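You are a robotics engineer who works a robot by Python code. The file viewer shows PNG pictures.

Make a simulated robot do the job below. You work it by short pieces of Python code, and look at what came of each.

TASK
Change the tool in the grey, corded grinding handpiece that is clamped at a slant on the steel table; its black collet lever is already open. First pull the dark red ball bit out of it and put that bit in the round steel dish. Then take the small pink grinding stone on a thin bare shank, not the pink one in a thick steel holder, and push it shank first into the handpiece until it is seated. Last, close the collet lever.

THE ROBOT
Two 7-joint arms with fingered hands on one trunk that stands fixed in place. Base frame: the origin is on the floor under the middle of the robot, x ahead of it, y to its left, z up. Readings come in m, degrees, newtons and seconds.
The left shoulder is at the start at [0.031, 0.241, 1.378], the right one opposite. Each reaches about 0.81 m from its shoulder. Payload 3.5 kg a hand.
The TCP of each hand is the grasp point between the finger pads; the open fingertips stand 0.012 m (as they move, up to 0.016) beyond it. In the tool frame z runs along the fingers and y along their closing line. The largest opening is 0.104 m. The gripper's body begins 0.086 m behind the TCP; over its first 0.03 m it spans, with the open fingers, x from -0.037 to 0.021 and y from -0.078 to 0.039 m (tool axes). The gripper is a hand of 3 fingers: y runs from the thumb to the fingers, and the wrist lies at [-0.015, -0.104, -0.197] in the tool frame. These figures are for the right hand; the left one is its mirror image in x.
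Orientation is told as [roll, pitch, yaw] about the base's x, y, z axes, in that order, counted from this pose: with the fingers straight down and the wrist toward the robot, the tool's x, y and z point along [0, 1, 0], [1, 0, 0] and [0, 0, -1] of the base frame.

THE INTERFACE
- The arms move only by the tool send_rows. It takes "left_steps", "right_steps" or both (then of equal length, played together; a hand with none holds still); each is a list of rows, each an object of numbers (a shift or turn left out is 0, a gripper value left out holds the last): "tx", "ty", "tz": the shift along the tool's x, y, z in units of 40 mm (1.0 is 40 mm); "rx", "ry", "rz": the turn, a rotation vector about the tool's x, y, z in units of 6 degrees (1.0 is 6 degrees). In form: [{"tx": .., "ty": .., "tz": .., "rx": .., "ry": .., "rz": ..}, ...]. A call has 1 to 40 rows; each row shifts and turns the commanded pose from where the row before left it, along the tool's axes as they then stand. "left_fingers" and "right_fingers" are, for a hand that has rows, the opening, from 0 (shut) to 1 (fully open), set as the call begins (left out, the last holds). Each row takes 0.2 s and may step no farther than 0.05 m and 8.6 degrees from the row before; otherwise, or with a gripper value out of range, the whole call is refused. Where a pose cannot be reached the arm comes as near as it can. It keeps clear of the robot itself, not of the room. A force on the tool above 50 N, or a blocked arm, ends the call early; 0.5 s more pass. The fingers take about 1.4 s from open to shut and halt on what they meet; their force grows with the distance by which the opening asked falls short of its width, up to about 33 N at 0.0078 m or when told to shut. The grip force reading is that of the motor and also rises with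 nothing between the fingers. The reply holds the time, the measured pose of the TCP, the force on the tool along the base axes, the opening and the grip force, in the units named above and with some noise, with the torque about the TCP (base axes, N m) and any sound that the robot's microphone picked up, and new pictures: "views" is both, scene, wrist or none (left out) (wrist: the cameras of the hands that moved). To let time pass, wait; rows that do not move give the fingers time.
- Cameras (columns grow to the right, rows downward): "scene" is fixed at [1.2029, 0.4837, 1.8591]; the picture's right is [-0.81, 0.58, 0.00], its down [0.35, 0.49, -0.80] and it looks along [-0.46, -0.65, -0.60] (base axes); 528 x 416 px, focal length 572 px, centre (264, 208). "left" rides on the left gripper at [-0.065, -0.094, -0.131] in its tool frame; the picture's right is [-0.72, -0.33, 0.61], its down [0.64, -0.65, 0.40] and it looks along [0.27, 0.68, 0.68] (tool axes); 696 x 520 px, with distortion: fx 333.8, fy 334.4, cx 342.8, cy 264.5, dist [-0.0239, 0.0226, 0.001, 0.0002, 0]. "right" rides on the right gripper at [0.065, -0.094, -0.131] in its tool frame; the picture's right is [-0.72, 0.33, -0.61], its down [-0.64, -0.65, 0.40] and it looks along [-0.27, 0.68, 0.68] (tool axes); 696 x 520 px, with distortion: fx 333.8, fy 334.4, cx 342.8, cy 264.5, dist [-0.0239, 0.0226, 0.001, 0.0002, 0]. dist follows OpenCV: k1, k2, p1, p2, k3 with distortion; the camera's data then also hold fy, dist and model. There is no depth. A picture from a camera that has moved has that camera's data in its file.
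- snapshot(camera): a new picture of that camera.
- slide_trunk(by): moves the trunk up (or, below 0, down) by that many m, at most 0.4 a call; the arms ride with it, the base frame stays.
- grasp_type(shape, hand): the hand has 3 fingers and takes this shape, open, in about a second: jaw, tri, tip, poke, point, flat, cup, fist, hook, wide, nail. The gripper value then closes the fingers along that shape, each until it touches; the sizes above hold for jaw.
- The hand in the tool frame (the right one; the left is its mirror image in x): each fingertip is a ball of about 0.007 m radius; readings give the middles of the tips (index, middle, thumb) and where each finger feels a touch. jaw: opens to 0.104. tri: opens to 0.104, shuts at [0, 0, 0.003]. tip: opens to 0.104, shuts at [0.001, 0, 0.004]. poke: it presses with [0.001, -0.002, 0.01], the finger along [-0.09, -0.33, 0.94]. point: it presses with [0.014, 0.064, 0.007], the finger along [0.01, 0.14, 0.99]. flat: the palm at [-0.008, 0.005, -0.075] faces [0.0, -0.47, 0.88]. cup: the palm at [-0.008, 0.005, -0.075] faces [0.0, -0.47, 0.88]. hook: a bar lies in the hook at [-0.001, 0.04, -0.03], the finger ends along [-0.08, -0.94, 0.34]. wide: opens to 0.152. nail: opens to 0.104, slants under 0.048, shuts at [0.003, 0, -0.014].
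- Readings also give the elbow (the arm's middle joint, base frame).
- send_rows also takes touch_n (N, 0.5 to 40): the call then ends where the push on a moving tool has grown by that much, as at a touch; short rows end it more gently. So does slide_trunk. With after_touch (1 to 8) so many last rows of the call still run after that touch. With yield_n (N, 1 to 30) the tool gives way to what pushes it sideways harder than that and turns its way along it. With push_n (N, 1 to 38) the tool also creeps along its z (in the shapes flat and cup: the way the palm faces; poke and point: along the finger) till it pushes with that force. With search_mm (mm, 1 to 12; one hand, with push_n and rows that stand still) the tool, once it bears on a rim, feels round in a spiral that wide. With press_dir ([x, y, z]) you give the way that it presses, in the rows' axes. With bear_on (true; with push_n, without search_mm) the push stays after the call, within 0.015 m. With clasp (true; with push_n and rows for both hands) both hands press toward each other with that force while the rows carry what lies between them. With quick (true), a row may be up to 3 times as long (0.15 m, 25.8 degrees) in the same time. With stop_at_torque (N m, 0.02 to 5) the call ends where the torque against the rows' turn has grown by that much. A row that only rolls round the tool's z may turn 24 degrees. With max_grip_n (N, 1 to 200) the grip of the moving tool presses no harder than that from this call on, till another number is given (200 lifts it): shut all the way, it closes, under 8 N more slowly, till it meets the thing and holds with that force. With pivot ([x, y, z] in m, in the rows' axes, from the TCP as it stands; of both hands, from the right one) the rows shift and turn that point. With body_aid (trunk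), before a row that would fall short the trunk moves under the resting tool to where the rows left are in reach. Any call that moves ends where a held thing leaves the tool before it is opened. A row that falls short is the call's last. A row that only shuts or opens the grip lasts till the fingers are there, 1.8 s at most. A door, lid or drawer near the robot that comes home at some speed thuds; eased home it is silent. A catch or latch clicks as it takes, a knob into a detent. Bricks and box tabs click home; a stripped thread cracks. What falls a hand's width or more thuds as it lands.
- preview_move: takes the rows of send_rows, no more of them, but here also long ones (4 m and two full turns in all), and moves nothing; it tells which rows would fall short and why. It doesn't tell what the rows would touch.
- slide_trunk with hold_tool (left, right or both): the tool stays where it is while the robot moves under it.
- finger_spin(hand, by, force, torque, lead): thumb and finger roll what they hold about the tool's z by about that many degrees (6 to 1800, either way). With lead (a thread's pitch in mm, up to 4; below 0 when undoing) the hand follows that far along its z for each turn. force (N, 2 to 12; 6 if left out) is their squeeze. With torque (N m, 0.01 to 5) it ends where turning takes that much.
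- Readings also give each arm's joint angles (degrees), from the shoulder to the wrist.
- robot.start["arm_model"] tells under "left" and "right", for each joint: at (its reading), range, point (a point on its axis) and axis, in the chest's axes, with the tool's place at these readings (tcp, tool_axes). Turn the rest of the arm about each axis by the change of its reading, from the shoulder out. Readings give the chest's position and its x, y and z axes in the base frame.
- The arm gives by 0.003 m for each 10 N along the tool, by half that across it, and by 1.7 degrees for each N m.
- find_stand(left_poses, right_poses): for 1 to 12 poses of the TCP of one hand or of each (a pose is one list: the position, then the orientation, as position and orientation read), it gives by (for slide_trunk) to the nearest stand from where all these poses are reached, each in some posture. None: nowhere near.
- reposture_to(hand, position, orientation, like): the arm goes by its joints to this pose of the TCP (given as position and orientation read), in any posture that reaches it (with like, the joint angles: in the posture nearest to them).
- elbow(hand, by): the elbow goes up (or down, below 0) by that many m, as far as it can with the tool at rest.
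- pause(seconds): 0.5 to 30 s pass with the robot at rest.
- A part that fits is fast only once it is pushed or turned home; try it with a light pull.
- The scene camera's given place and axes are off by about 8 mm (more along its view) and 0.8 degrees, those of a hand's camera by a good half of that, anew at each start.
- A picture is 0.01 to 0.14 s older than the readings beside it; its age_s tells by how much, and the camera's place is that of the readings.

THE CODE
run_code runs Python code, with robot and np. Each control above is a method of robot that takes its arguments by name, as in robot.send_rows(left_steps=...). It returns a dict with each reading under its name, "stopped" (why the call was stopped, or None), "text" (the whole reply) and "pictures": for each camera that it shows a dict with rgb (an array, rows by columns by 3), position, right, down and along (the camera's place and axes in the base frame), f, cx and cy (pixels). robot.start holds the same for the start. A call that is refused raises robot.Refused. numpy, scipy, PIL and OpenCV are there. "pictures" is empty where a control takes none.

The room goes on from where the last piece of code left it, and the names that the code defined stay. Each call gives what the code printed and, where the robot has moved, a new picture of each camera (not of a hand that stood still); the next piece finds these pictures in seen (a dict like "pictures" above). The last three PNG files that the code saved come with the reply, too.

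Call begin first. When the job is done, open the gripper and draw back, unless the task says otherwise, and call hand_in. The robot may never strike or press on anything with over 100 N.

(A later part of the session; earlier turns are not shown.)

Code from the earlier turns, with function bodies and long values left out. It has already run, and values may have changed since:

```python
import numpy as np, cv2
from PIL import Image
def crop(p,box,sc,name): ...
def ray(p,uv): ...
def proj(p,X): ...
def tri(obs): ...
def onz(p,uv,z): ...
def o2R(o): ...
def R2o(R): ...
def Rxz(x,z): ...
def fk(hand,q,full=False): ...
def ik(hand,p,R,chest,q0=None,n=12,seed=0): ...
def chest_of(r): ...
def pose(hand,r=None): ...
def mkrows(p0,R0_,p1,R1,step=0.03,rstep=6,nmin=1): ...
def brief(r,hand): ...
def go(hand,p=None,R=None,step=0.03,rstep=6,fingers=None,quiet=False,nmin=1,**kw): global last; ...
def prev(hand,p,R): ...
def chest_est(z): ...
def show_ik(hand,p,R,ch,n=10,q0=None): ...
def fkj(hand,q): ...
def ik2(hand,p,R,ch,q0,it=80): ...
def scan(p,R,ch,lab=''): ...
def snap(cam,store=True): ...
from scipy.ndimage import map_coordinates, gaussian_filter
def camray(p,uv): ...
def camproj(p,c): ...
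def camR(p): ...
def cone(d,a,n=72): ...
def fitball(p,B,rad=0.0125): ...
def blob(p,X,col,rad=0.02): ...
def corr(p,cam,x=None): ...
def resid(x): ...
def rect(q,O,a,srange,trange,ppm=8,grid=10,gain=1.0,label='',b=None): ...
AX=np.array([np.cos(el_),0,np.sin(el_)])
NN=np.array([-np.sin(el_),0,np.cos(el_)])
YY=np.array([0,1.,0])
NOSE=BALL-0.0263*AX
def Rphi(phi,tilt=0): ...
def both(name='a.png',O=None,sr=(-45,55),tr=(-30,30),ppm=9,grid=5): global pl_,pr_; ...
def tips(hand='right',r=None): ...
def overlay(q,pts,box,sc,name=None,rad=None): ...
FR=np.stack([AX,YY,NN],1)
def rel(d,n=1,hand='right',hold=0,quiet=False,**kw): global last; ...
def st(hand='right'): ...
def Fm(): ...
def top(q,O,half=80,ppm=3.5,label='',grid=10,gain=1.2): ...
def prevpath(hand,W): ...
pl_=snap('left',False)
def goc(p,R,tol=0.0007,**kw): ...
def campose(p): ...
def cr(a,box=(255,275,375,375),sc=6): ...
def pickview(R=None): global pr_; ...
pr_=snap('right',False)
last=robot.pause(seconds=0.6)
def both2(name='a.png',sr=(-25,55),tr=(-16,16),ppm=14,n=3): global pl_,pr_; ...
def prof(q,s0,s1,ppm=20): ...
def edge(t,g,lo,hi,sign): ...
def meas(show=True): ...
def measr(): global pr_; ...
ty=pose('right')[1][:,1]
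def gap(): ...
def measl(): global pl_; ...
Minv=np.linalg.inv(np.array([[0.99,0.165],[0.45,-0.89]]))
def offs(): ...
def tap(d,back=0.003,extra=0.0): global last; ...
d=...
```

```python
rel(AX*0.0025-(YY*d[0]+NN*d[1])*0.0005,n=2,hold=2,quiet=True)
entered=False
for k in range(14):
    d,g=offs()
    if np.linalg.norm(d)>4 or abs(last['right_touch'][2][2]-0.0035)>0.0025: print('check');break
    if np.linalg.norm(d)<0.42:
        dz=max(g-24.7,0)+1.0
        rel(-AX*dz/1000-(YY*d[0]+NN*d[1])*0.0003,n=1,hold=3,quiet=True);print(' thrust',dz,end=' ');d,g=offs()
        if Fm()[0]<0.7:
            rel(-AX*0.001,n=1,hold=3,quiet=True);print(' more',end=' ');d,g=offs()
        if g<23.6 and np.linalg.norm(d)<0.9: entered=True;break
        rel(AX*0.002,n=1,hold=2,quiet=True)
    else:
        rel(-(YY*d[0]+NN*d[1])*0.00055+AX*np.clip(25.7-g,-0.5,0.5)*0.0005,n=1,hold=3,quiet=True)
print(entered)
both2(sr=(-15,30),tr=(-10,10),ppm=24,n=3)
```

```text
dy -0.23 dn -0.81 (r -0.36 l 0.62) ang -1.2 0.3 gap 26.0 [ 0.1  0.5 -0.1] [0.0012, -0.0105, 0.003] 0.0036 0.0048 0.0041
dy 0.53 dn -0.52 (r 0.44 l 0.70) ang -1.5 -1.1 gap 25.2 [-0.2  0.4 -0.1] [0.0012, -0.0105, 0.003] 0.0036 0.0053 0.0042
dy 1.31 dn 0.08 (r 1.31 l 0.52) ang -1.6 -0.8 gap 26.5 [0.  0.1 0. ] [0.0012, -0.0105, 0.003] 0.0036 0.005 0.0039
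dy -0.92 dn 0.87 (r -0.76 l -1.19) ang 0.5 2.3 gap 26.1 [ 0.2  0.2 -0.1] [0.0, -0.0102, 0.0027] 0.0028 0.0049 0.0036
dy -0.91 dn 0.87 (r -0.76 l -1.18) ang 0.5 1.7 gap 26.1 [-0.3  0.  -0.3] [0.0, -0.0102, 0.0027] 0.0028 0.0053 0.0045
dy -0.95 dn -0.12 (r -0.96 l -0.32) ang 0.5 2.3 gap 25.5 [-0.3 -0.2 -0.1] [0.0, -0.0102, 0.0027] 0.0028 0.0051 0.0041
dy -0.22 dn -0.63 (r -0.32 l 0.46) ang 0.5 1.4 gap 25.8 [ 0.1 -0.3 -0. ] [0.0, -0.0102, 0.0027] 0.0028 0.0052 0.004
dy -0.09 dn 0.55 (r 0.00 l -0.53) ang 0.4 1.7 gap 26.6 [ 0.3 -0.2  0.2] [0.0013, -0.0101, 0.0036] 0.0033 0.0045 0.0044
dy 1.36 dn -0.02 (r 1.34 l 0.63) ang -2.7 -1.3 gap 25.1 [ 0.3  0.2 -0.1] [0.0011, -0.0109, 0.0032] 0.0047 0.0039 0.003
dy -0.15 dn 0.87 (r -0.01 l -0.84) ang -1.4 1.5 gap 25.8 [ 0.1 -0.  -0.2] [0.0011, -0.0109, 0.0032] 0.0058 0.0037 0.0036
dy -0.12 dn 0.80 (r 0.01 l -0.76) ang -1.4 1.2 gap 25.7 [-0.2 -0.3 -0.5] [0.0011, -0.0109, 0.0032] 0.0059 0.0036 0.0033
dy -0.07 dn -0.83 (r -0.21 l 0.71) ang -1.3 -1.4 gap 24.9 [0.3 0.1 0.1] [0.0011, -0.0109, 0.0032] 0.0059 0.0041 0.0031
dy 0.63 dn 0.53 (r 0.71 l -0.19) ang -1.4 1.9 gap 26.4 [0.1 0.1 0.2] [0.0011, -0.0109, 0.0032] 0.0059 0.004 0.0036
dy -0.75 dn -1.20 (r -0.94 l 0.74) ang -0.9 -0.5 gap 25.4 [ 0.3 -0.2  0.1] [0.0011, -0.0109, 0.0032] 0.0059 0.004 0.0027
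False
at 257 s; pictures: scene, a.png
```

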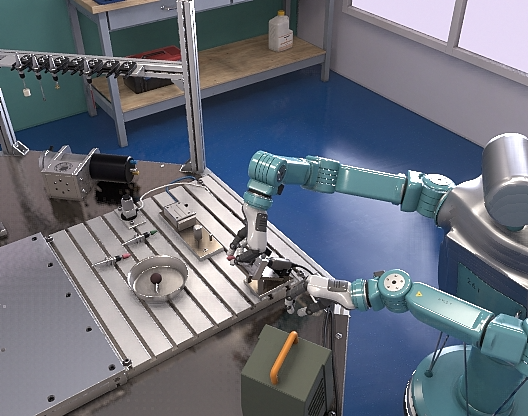

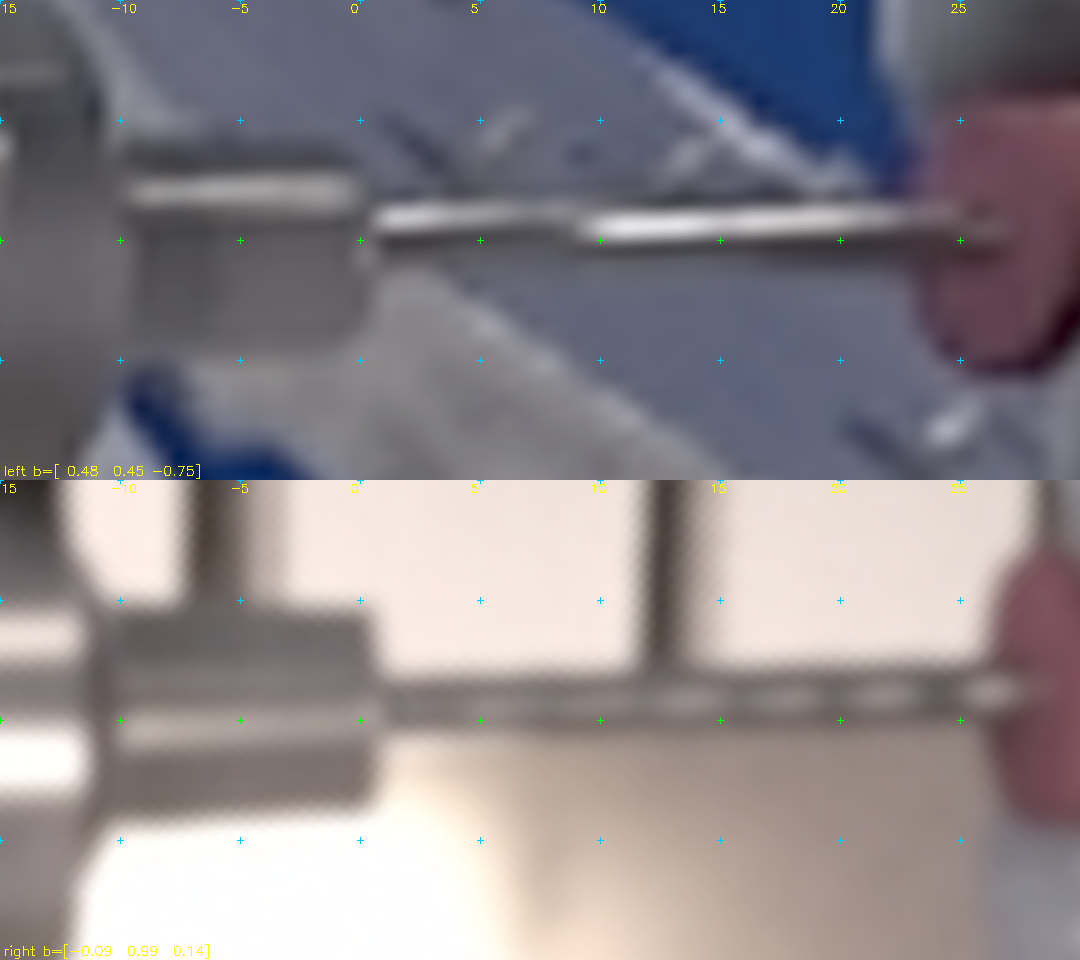

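```python
d,g=offs()
def spiral(c,rmax,turns,n,push,ph=0):
    global last
    R=pose('right')[1];pts=[np.zeros(2)]
    for i in range(n):
        u=i/(n-1);r_=rmax*np.sin(np.pi*u)**0.7 if 0<u<1 else 0;a=ph+2*np.pi*turns*u
        pts.append(np.array(c)+r_*np.array([np.cos(a),np.sin(a)]))
    rows=[]
    for a,b in zip(pts[:-1],pts[1:]):
        v=R.T@(YY*(b-a)[0]+NN*(b-a)[1])/1000/0.04;rows.append(dict(tx=float(v[0]),ty=float(v[1]),tz=float(v[2])))
    last=robot.send_rows(right_steps=rows,push_n=push,press_dir=[float(x) for x in R.T@(-AX)]);st()
spiral(-d*0.5,1.2,2.5,24,1.3)
d,g=offs()
both2(sr=(-15,30),tr=(-10,10),ppm=24,n=3)
```

```text
dy -0.31 dn 0.87 (r -0.17 l -0.91) ang -1.2 1.7 gap 25.8 [ 0.3 -0.1  0.2] [0.0011, -0.0109, 0.0032] 0.0059 0.0039 0.0033
t 262.2 syn [26.8  0.7  3.3] o [-35.6, 20.8, 75.6] F(s,y,n) [-0.1 -0.4  0.1] op 0.0059 gf 5.9 stop None touch [[0.0016, 0.0058, 0.0044], None, [0.0009, -0.0051, 0.0027]]
dy 0.72 dn 0.60 (r 0.81 l -0.21) ang -9.2 1.6 gap 17.5 [-0.1 -0.4  0.1] [0.0001, -0.0106, 0.0034] 0.0059 0.0044 0.0027
at 262 s; pictures: scene, right, a.png
```

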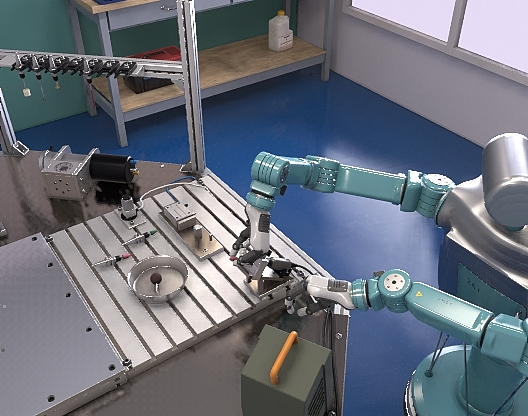

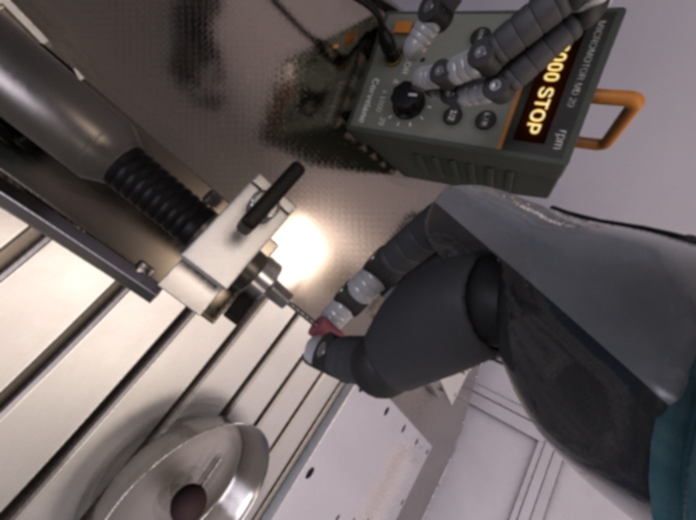

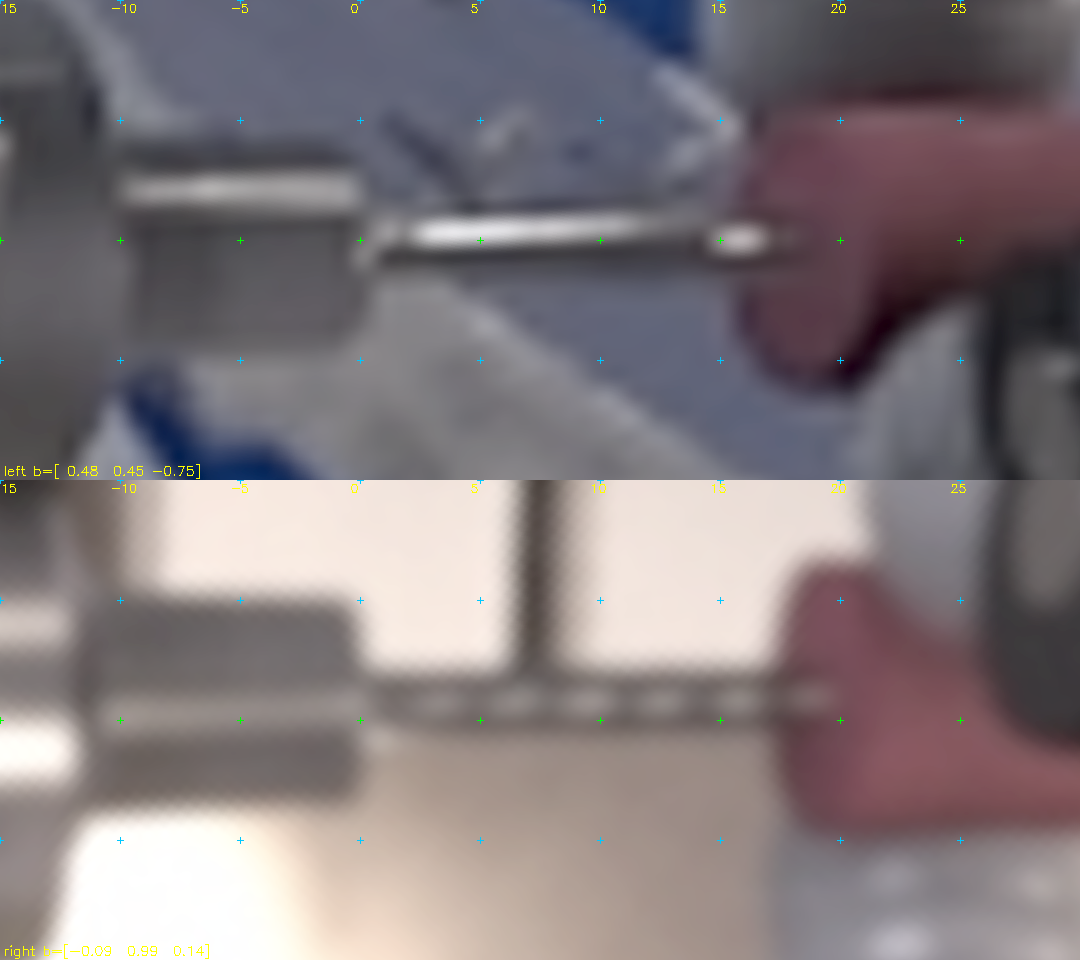

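```python
for k in range(9):
    F=Fm()
    rel(-AX*0.0012+(YY*F[1]+NN*F[2])*0.0002*(np.hypot(F[1],F[2])>0.7),n=1,hold=4)
    pr_=snap('right',False);print('   gap %.1f'%gap())
    if Fm()[0]>4 or last['stopped']: break
both2(sr=(-25,45),n=3)
```

```text
t 263.3 syn [26.1  1.2  2.6] o [-35.6, 20.8, 75.6] F(s,y,n) [ 0.1 -0.2 -0.3] op 0.0059 gf 6.1 stop None touch [[0.0009, 0.0053, 0.0048], None, [-0.0003, -0.0045, 0.0032]]
   gap 15.8
t 264.4 syn [24.4  2.5  2.9] o [-35.6, 20.8, 75.6] F(s,y,n) [-0.3  0.3 -0. ] op 0.0059 gf 6.3 stop None touch [[0.0013, 0.0063, 0.0036], None, [-0.0001, -0.0047, 0.0025]]
   gap 13.8
t 265.5 syn [21.7  1.1  2.3] o [-35.6, 20.8, 75.6] F(s,y,n) [ 0.1 -0.   0.1] op 0.0059 gf 5.9 stop None touch [[0.0014, 0.006, 0.0034], None, [0.0016, -0.0053, 0.0028]]
   gap 12.5
t 266.6 syn [21.4  0.7  2.8] o [-35.6, 20.8, 75.6] F(s,y,n) [0.2 0.5 0.1] op 0.0051 gf 6.1 stop None touch [[0.0012, 0.0062, 0.0037], None, [0.0001, -0.0061, 0.0029]]
   gap 12.3
t 267.7 syn [20.5  0.1  2.3] o [-35.6, 20.8, 75.6] F(s,y,n) [0.4 0.8 0.2] op 0.005 gf 5.9 stop None touch [[0.0013, 0.0059, 0.0036], None, [-0.0001, -0.0058, 0.0033]]
   gap 10.7
t 268.8 syn [19.7  0.4  1.7] o [-35.6, 20.8, 75.6] F(s,y,n) [0.4 0.5 0.2] op 0.005 gf 5.5 stop None touch [[0.0008, 0.0053, 0.0037], None, [0.0005, -0.0059, 0.0032]]
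   gap 10.4
t 269.9 syn [18.8  0.8  2.6] o [-35.6, 20.8, 75.6] F(s,y,n) [1.7 1.  0.2] op 0.005 gf 6.8 stop None touch [[0.0012, 0.0061, 0.0041], None, [0.0, -0.0061, 0.0029]]
   gap 9.5
t 271.0 syn [19.6  1.1  2.8] o [-35.7, 20.8, 75.5] F(s,y,n) [ 3.2  0.6 -0.1] op 0.0047 gf 6.3 stop None touch [[0.0013, 0.0059, 0.0047], None, [0.0002, -0.0045, 0.0026]]
   gap 9.7
t 272.1 syn [19.4  1.6  3.4] o [-35.8, 20.8, 75.5] F(s,y,n) [5.4 0.9 0.6] op 0.0047 gf 5.5 stop None touch [[0.0014, 0.0056, 0.0038], None, [-0.0011, -0.0052, 0.0025]]
   >> heard: snap
   gap 7.8
at 272 s; pictures: scene, right, a.png
```

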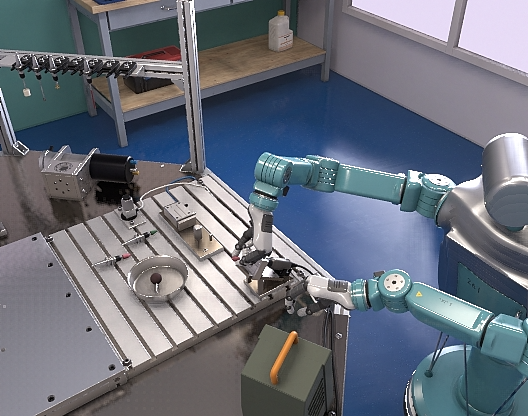

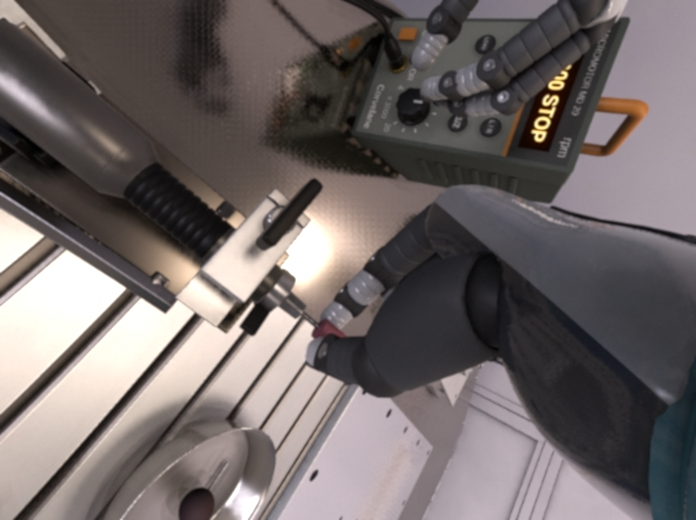

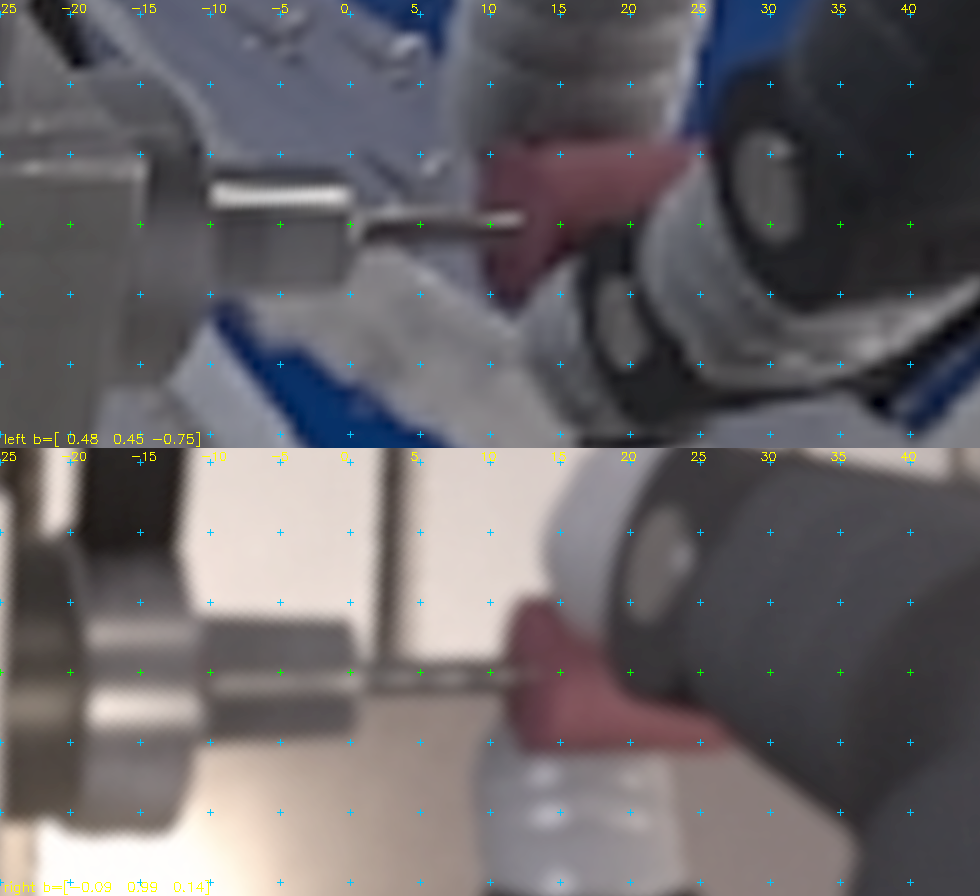

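```python
rel(AX*0.0025,n=2,hold=4)
for k in range(3):
    rel(AX*0.001,n=1,hold=4)
    if Fm()[0]<-2: break
both2('b.png',sr=(-25,45),n=2)
rel(-AX*0.0012,n=1,hold=3)
last=robot.send_rows(right_steps=[{}]*4,right_fingers=0.3);st()
rel(-pose('right')[1][:,2]*0.035+AX*0.008,n=6,hold=2,touch_n=4)
both2(sr=(-35,45),tr=(-26,20),ppm=11,n=2)
```

```text
t 273.4 syn [18.9  1.4  3.6] o [-35.6, 20.8, 75.7] F(s,y,n) [3.3 0.6 0.3] op 0.0044 gf 6.0 stop None touch [[0.0004, 0.0057, 0.0034], None, [-0.0003, -0.0047, 0.0023]]
t 274.5 syn [18.9  1.6  3.3] o [-35.6, 20.8, 75.7] F(s,y,n) [2.9 0.1 1.3] op 0.0044 gf 6.2 stop None touch [[0.0011, 0.0067, 0.0041], None, [0.0, -0.0056, 0.0026]]
t 275.6 syn [20.9  1.8  2.8] o [-35.6, 20.8, 75.7] F(s,y,n) [0.6 0.6 0.9] op 0.0044 gf 6.3 stop None touch [[0.0008, 0.0059, 0.0045], None, [0.0014, -0.0053, 0.0037]]
t 276.8 syn [21.   1.3  2.1] o [-35.6, 20.8, 75.5] F(s,y,n) [-2.1  0.3  1.1] op 0.0045 gf 6.6 stop None touch [[0.0008, 0.0059, 0.0037], None, [0.0014, -0.0058, 0.0041]]
t 277.7 syn [20.7  1.3  2. ] o [-35.6, 20.8, 75.5] F(s,y,n) [ 0.7 -0.2  1.6] op 0.0052 gf 6.0 stop None touch [[0.0025, 0.0056, 0.0043], None, [0.0003, -0.0066, 0.0039]]
t 279.7 syn [20.1  3.4  2.6] o [-35.6, 20.8, 75.6] F(s,y,n) [ 0.3 -0.   0.5] op 0.0317 gf 0.2 stop None touch None
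t 281.8 syn [28.8 15.8 34.6] o [-35.7, 20.7, 75.6] F(s,y,n) [-0.1 -0.  -0.1] op 0.0317 gf 0.0 stop None touch None
at 282 s; pictures: scene, right, b.png, a.png
```

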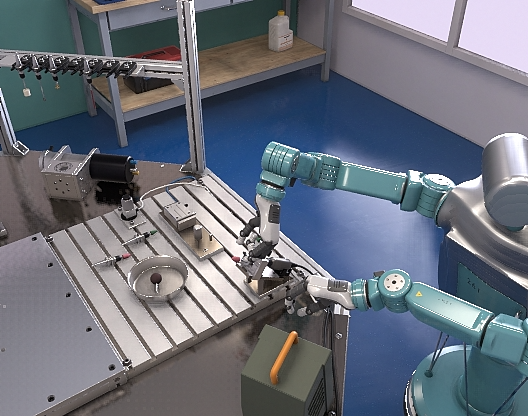

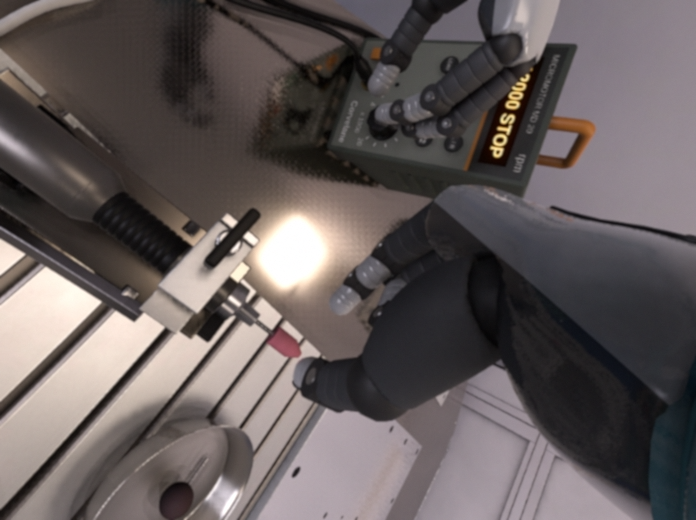

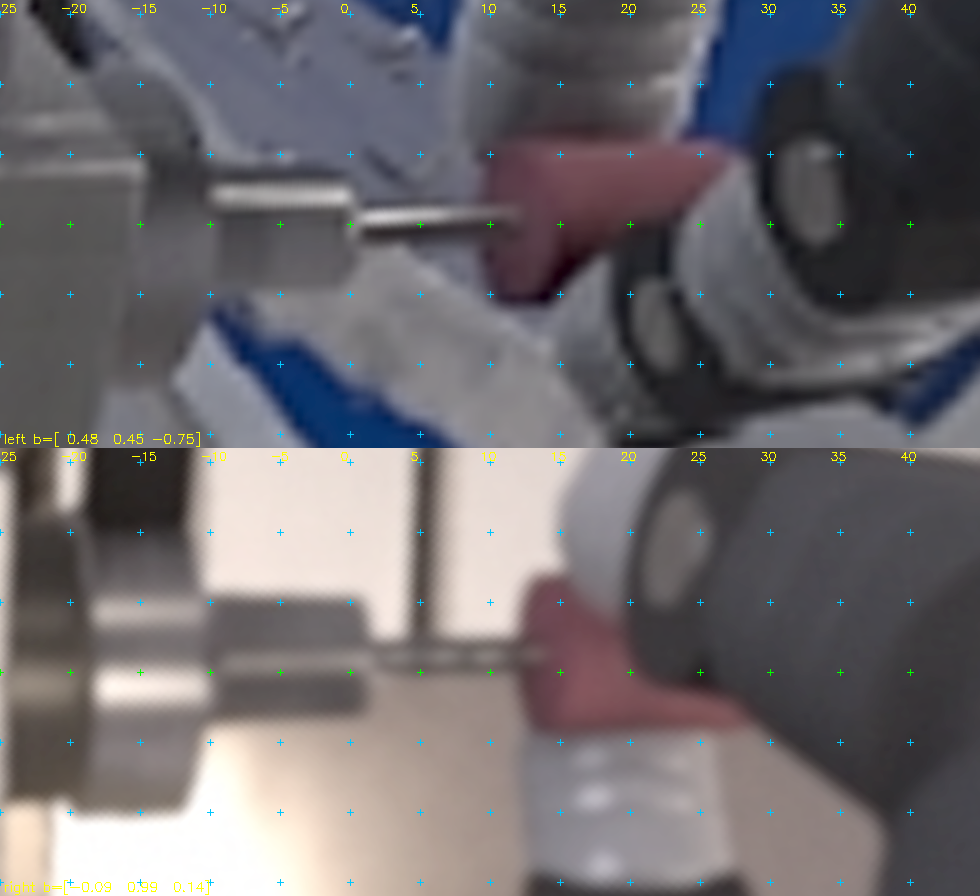

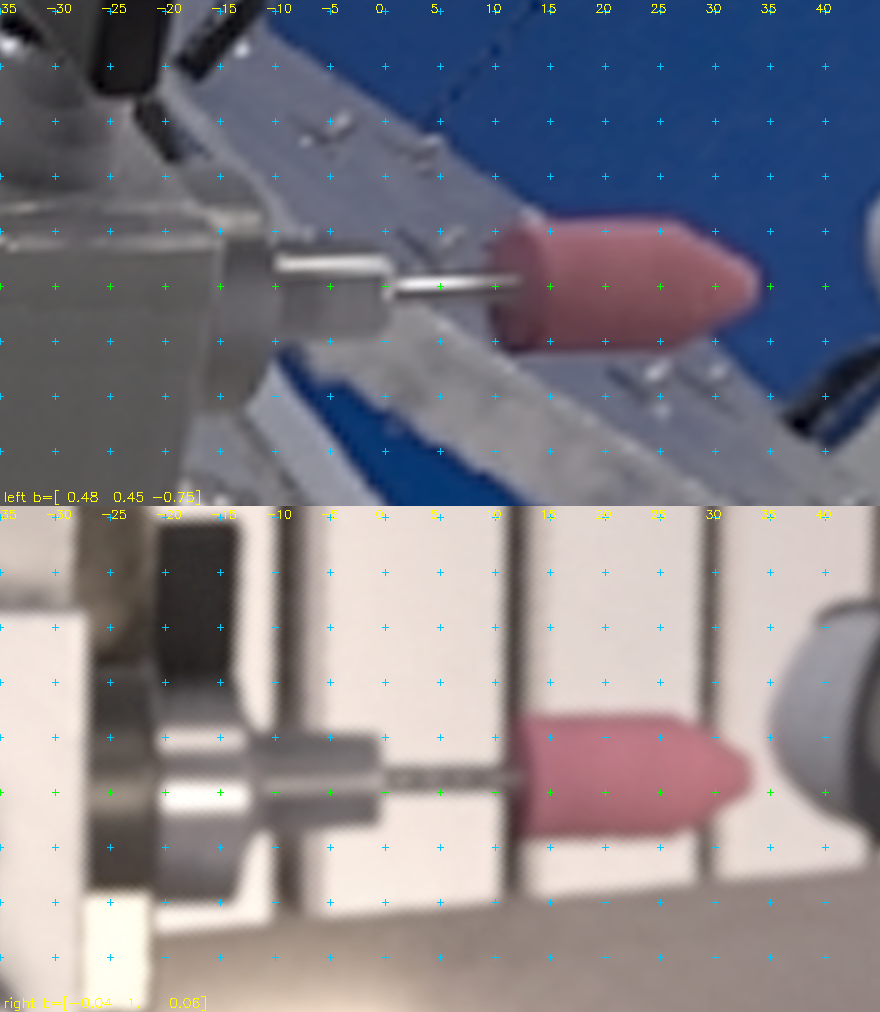

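```python
def SYN(s_,y_,n_): return NOSE+(AX*s_+YY*y_+NN*n_)/1000
Rl=Rphi(5)
go('right',SYN(10,-10,75),Rphi(-5),step=0.012,rstep=4)
last=robot.grasp_type(shape='nail',hand='right')
last=robot.send_rows(right_steps=[{}]*4,right_fingers=0.42,max_grip_n=30);print(last['right_opening'],last['right_fingertips'])
TH=np.array(last['right_fingertips'][2])
def Pth(s_,y_,n_,R=None):
    R=Rl if R is None else R
    return SYN(s_,y_,n_)-R@TH
prevpath('right',[(Pth(-15,-40,40),Rl),(Pth(-15,-38,-8),Rl),(Pth(-15,-21,-8),Rl),(Pth(-15,-19,10),Rl),(Pth(-15,0,22),Rl)])
go('right',Pth(-12,-40,45),Rl,step=0.01,rstep=3,touch_n=4)
print(((tips()-NOSE)@FR*1000).round(1))
both2(sr=(-70,45),tr=(-75,25),ppm=6,n=1)
```

```text
t 283.4 right p [0.6408, -0.3641, 1.0271] o [-32.6, 4.1, 87.5] F [0.1, 0.8, 0.5] T [-0.02, 0.0, 0.01] op 0.0317 gf 0.2 stop None
   >> right joints allow a turn about the tool's z of: [230.0, -100.0]
   err mm [ 0.2334 -0.5342  0.5289] deg 0.3 q [114.6, 55.8, -51.6, 73.6, 102.5, -92.1, -75.9] elb [0.3292, -0.4744, 1.0277]
0.0426 [[0.0015, 0.0291, -0.0137], [-0.0086, -0.0039, -0.0473], [0.001, -0.0303, -0.0147]]
7 every row is in reach
right fingertips at the last pose, as now bent (base frame): [[0.645, -0.294, 0.971], [0.637, -0.33, 1.002], [0.647, -0.353, 0.967]]
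t 288.9 right p [0.6455, -0.3626, 0.9791] o [-32.4, -4.2, 92.6] F [-1.0, -0.4, 0.3] T [0.01, 0.02, 0.0] op 0.0426 gf 0.1 stop None
   >> right joints allow a turn about the tool's z of: [230.0, -100.0]
   err mm [-0.0867 -0.5001 -0.7799] deg 0.41 q [104.1, 58.2, -47.7, 72.0, 110.9, -87.2, -84.2] elb [0.3208, -0.4864, 0.9967]
[[-12.9  18.8  48.6]
 [ -2.6 -17.   79.1]
 [-12.4 -40.5  44.4]]
at 289 s; pictures: scene, right, a.png
```

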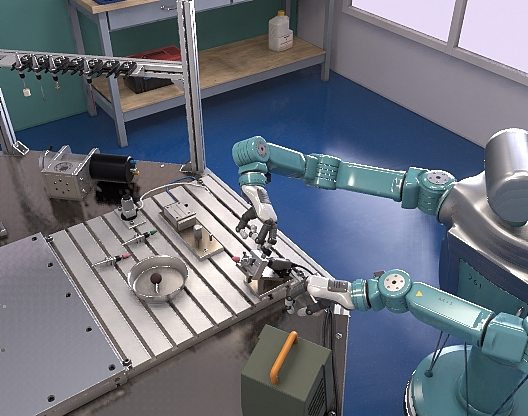

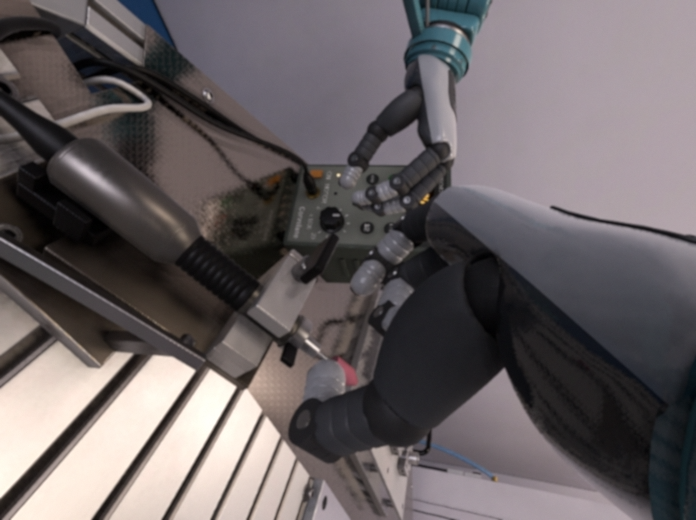

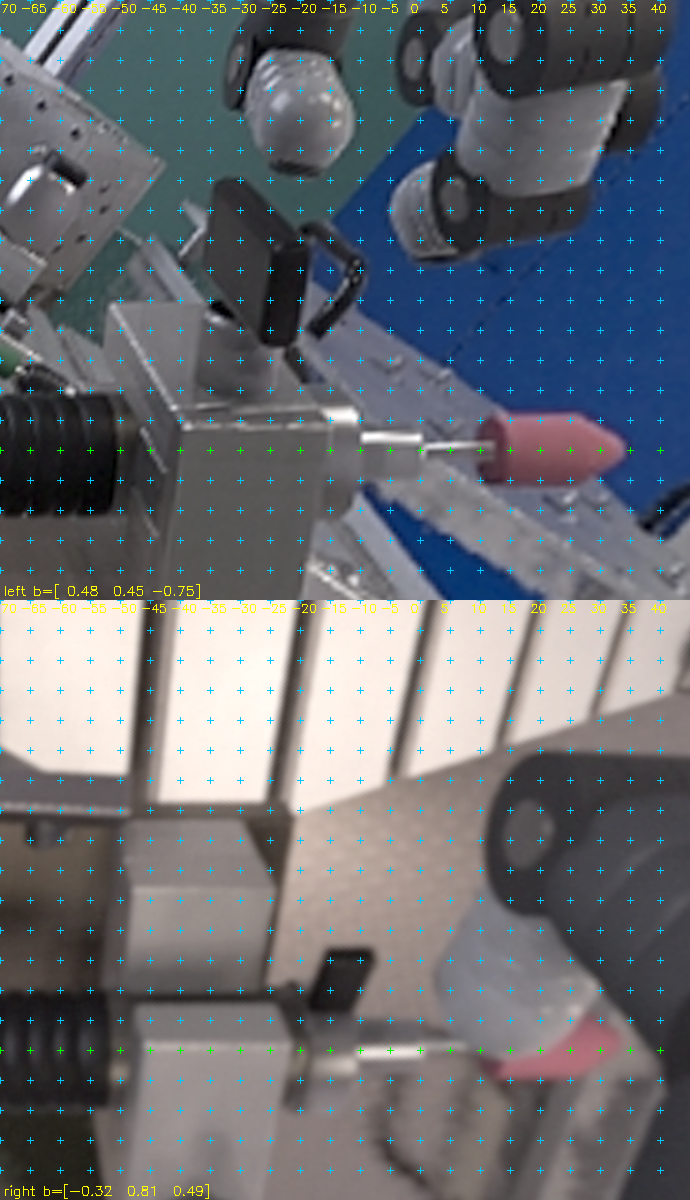

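```python
last=robot.send_rows(right_steps=[{}]*3,right_fingers=0.46);print(last['right_opening'],last['right_fingertips'])
TH=np.array(last['right_fingertips'][2])
def tsyn(): print('tips syn',((tips()-NOSE)@FR*1000).round(1).tolist())
go('right',Pth(-13.5,-37,15),Rl,step=0.005,touch_n=3.5,quiet=True);st();tsyn()
both2(sr=(-60,45),tr=(-55,30),ppm=7,n=1)
```

```text
0.0472 [[0.0006, 0.0306, -0.0134], [-0.0086, -0.0039, -0.0473], [0.0012, -0.0316, -0.0147]]
t 291.6 syn [-12.4  -2.9   2.7] o [-32.8, -4.4, 92.5] F(s,y,n) [-0.7 -0.9 -0.2] op 0.0472 gf 0.2 stop None touch None
tips syn [[-12.9, 26.4, 18.7], [-3.8, -11.0, 49.4], [-13.8, -35.7, 14.5]]
at 292 s; pictures: scene, right, a.png
```

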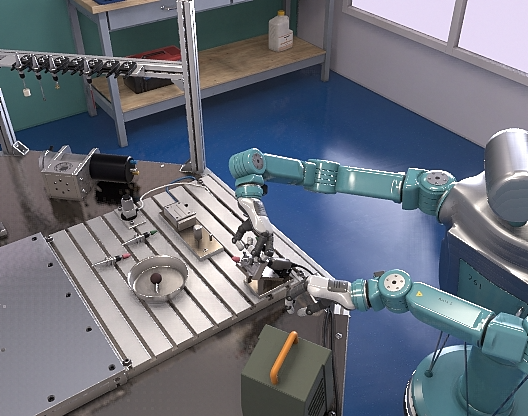

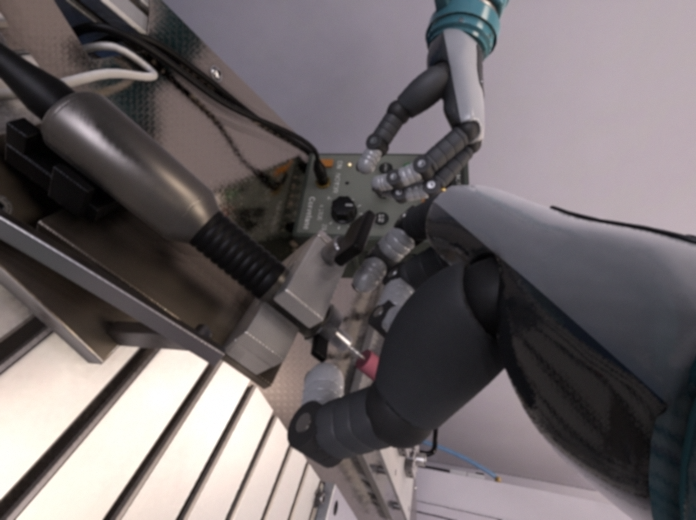

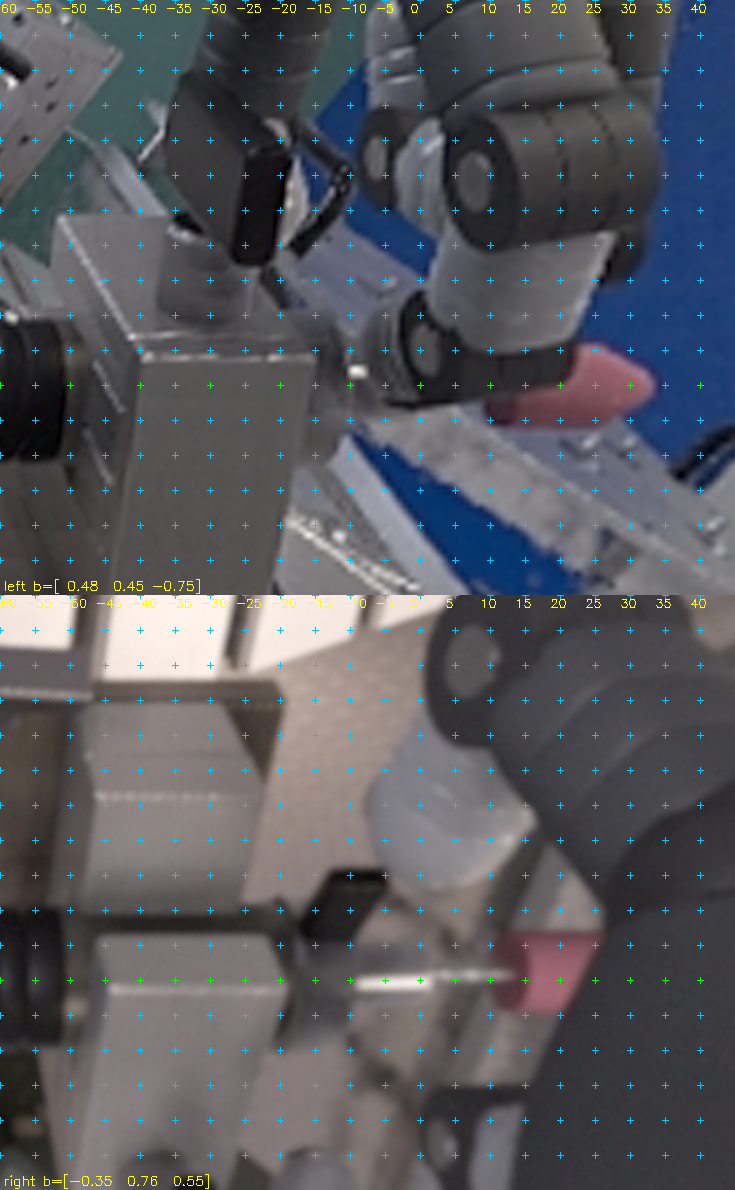

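```python
def tabpts(th):
    t=np.radians(th);e=np.array([-np.cos(t),np.sin(t)]);w=np.array([np.sin(t),np.cos(t)])
    return np.array([SYN(s_,*(e*r_+w*h)) for s_ in (-21,-13.5) for r_ in (11.5,23.7) for h in (-2.5,2.5)])
def levview(th=12,name='a.png'):
    global pr_,pl_
    pr_=snap('right',False);pl_=snap('left',False);out=[]
    for p,c,half in ((pr_,'right',60),(pl_,'left',45)):
        q=corr(p,c);uv=proj(q,SYN(-15,-10,5))[0].astype(int)
        out.append(overlay(q,np.vstack([tabpts(th),tips()[2],NOSE]),(uv[0]-half,uv[1]-half,uv[0]+half,uv[1]+half),720/(2*half)))
    Image.fromarray(np.hstack(out)).save(name)
def mv(ds,dy,dn,n=3,hold=4,**kw):
    rel((AX*ds+YY*dy+NN*dn)/1000,n=n,hold=hold,quiet=True,**kw)
    print('t',last['t'],'thumb',((tips()[2]-NOSE)@FR*1000).round(1),'F',Fm().round(1),'touch',last.get('right_touch'),'stop',last['stopped'],[l for l in last['text'].split('\n') if 'heard' in l])
mv(-1.5,-0.5,-11,n=5,touch_n=3)
levview(name='b.png')
if not last['stopped']:
    mv(0,0,-12,n=5,touch_n=3)
levview()
```

```text
t 293.6 thumb [-15.5 -36.1   3.9] F [ 0.1  0.1 -0.1] touch None stop None []
t 296.3 thumb [-16.  -36.7  -8.8] F [ 1.2 -0.2  2.7] touch [None, [-0.0089, 0.0028, -0.023], None] stop stopped in row 9 (right hand): the force on the tool changed by as much as was asked; the commanded pose now lies on the row's line, as far along as the tool got []
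at 296 s; pictures: scene, right, b.png, a.png
```

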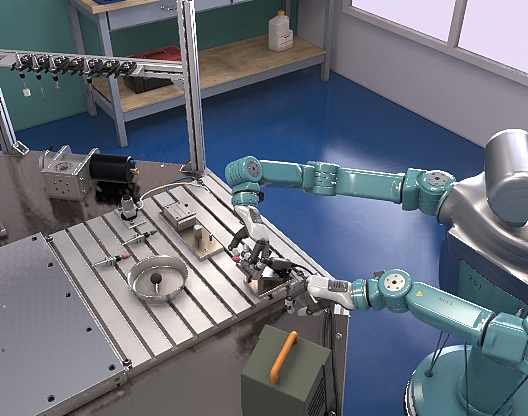

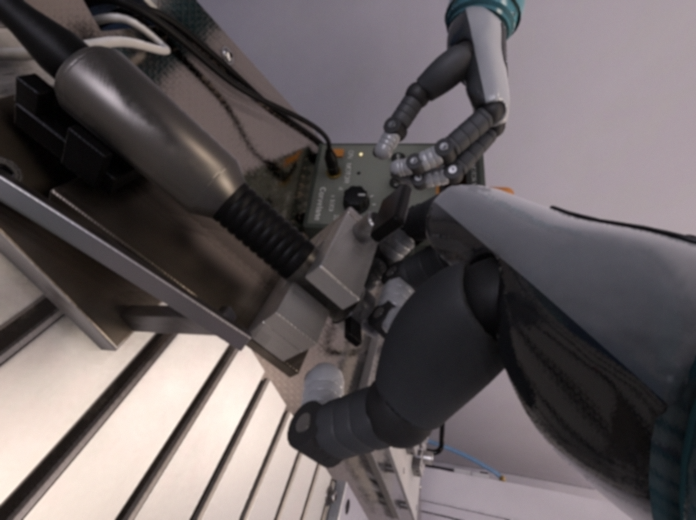

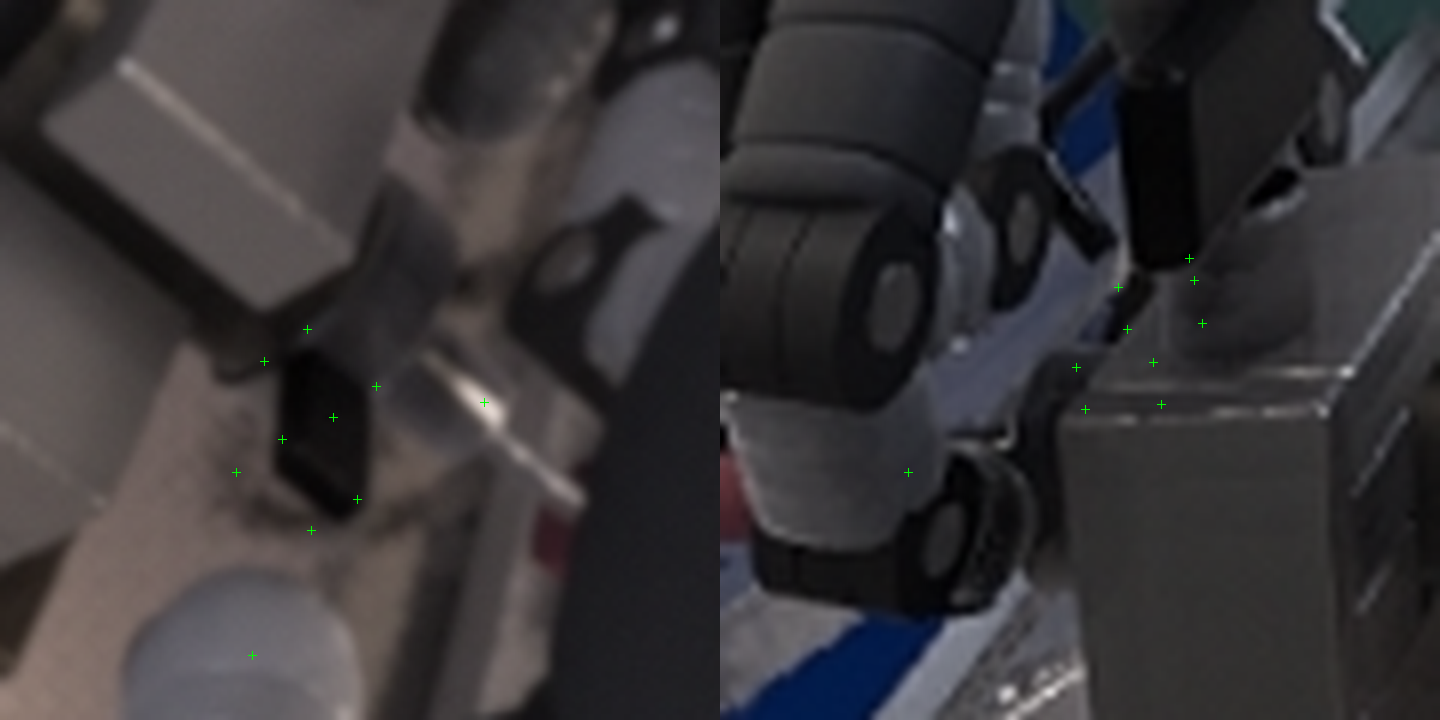

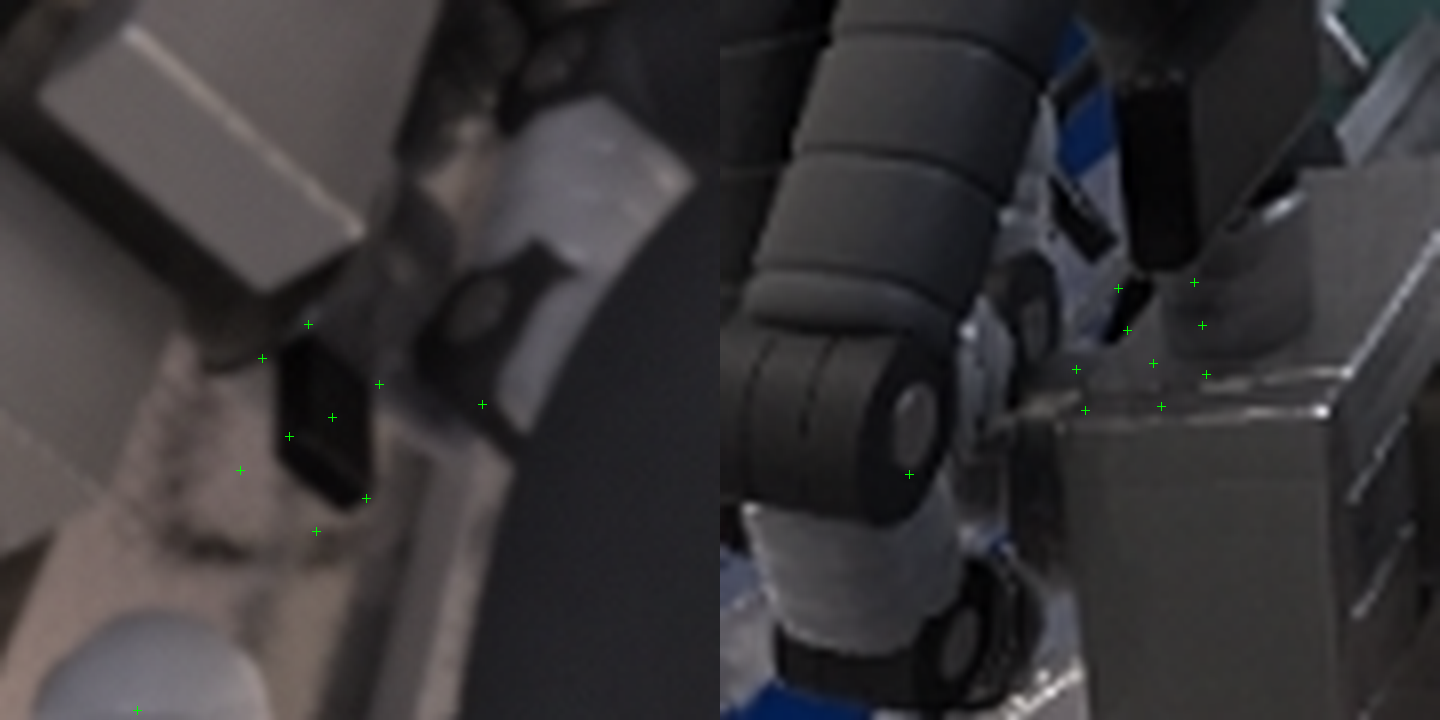

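```python
mv(0.5,0,4,n=2)
mv(0,12,0,n=6,touch_n=3)
levview(17,'b.png')
for k in range(4):
    mv(0,0.5,2,n=1)
    if np.linalg.norm(Fm())>4: break
levview(17)
```

```text
t 297.6 thumb [-14.7 -37.7  -3.3] F [-0.   0.1  0.5] touch None stop None []
t 299.8 thumb [-15.6 -25.9  -4.3] F [-0.1  0.1  0.2] touch None stop None []
t 300.9 thumb [-15.7 -24.   -3. ] F [ 0.1 -0.1  0.1] touch None stop None []
t 302.0 thumb [-15.  -24.2   0.2] F [-0.5 -0.1 -1.1] touch [None, None, [0.0018, -0.0291, -0.0204]] stop None []
t 303.1 thumb [-15.  -22.8   1.1] F [-0.4 -0.4 -1. ] touch [None, None, [0.0005, -0.0278, -0.0202]] stop None []
t 304.2 thumb [-13.2 -22.2   3.9] F [-0.2 -0.1 -0.4] touch [None, None, [0.0018, -0.0275, -0.0201]] stop None []
at 304 s; pictures: scene, right, b.png, a.png
```

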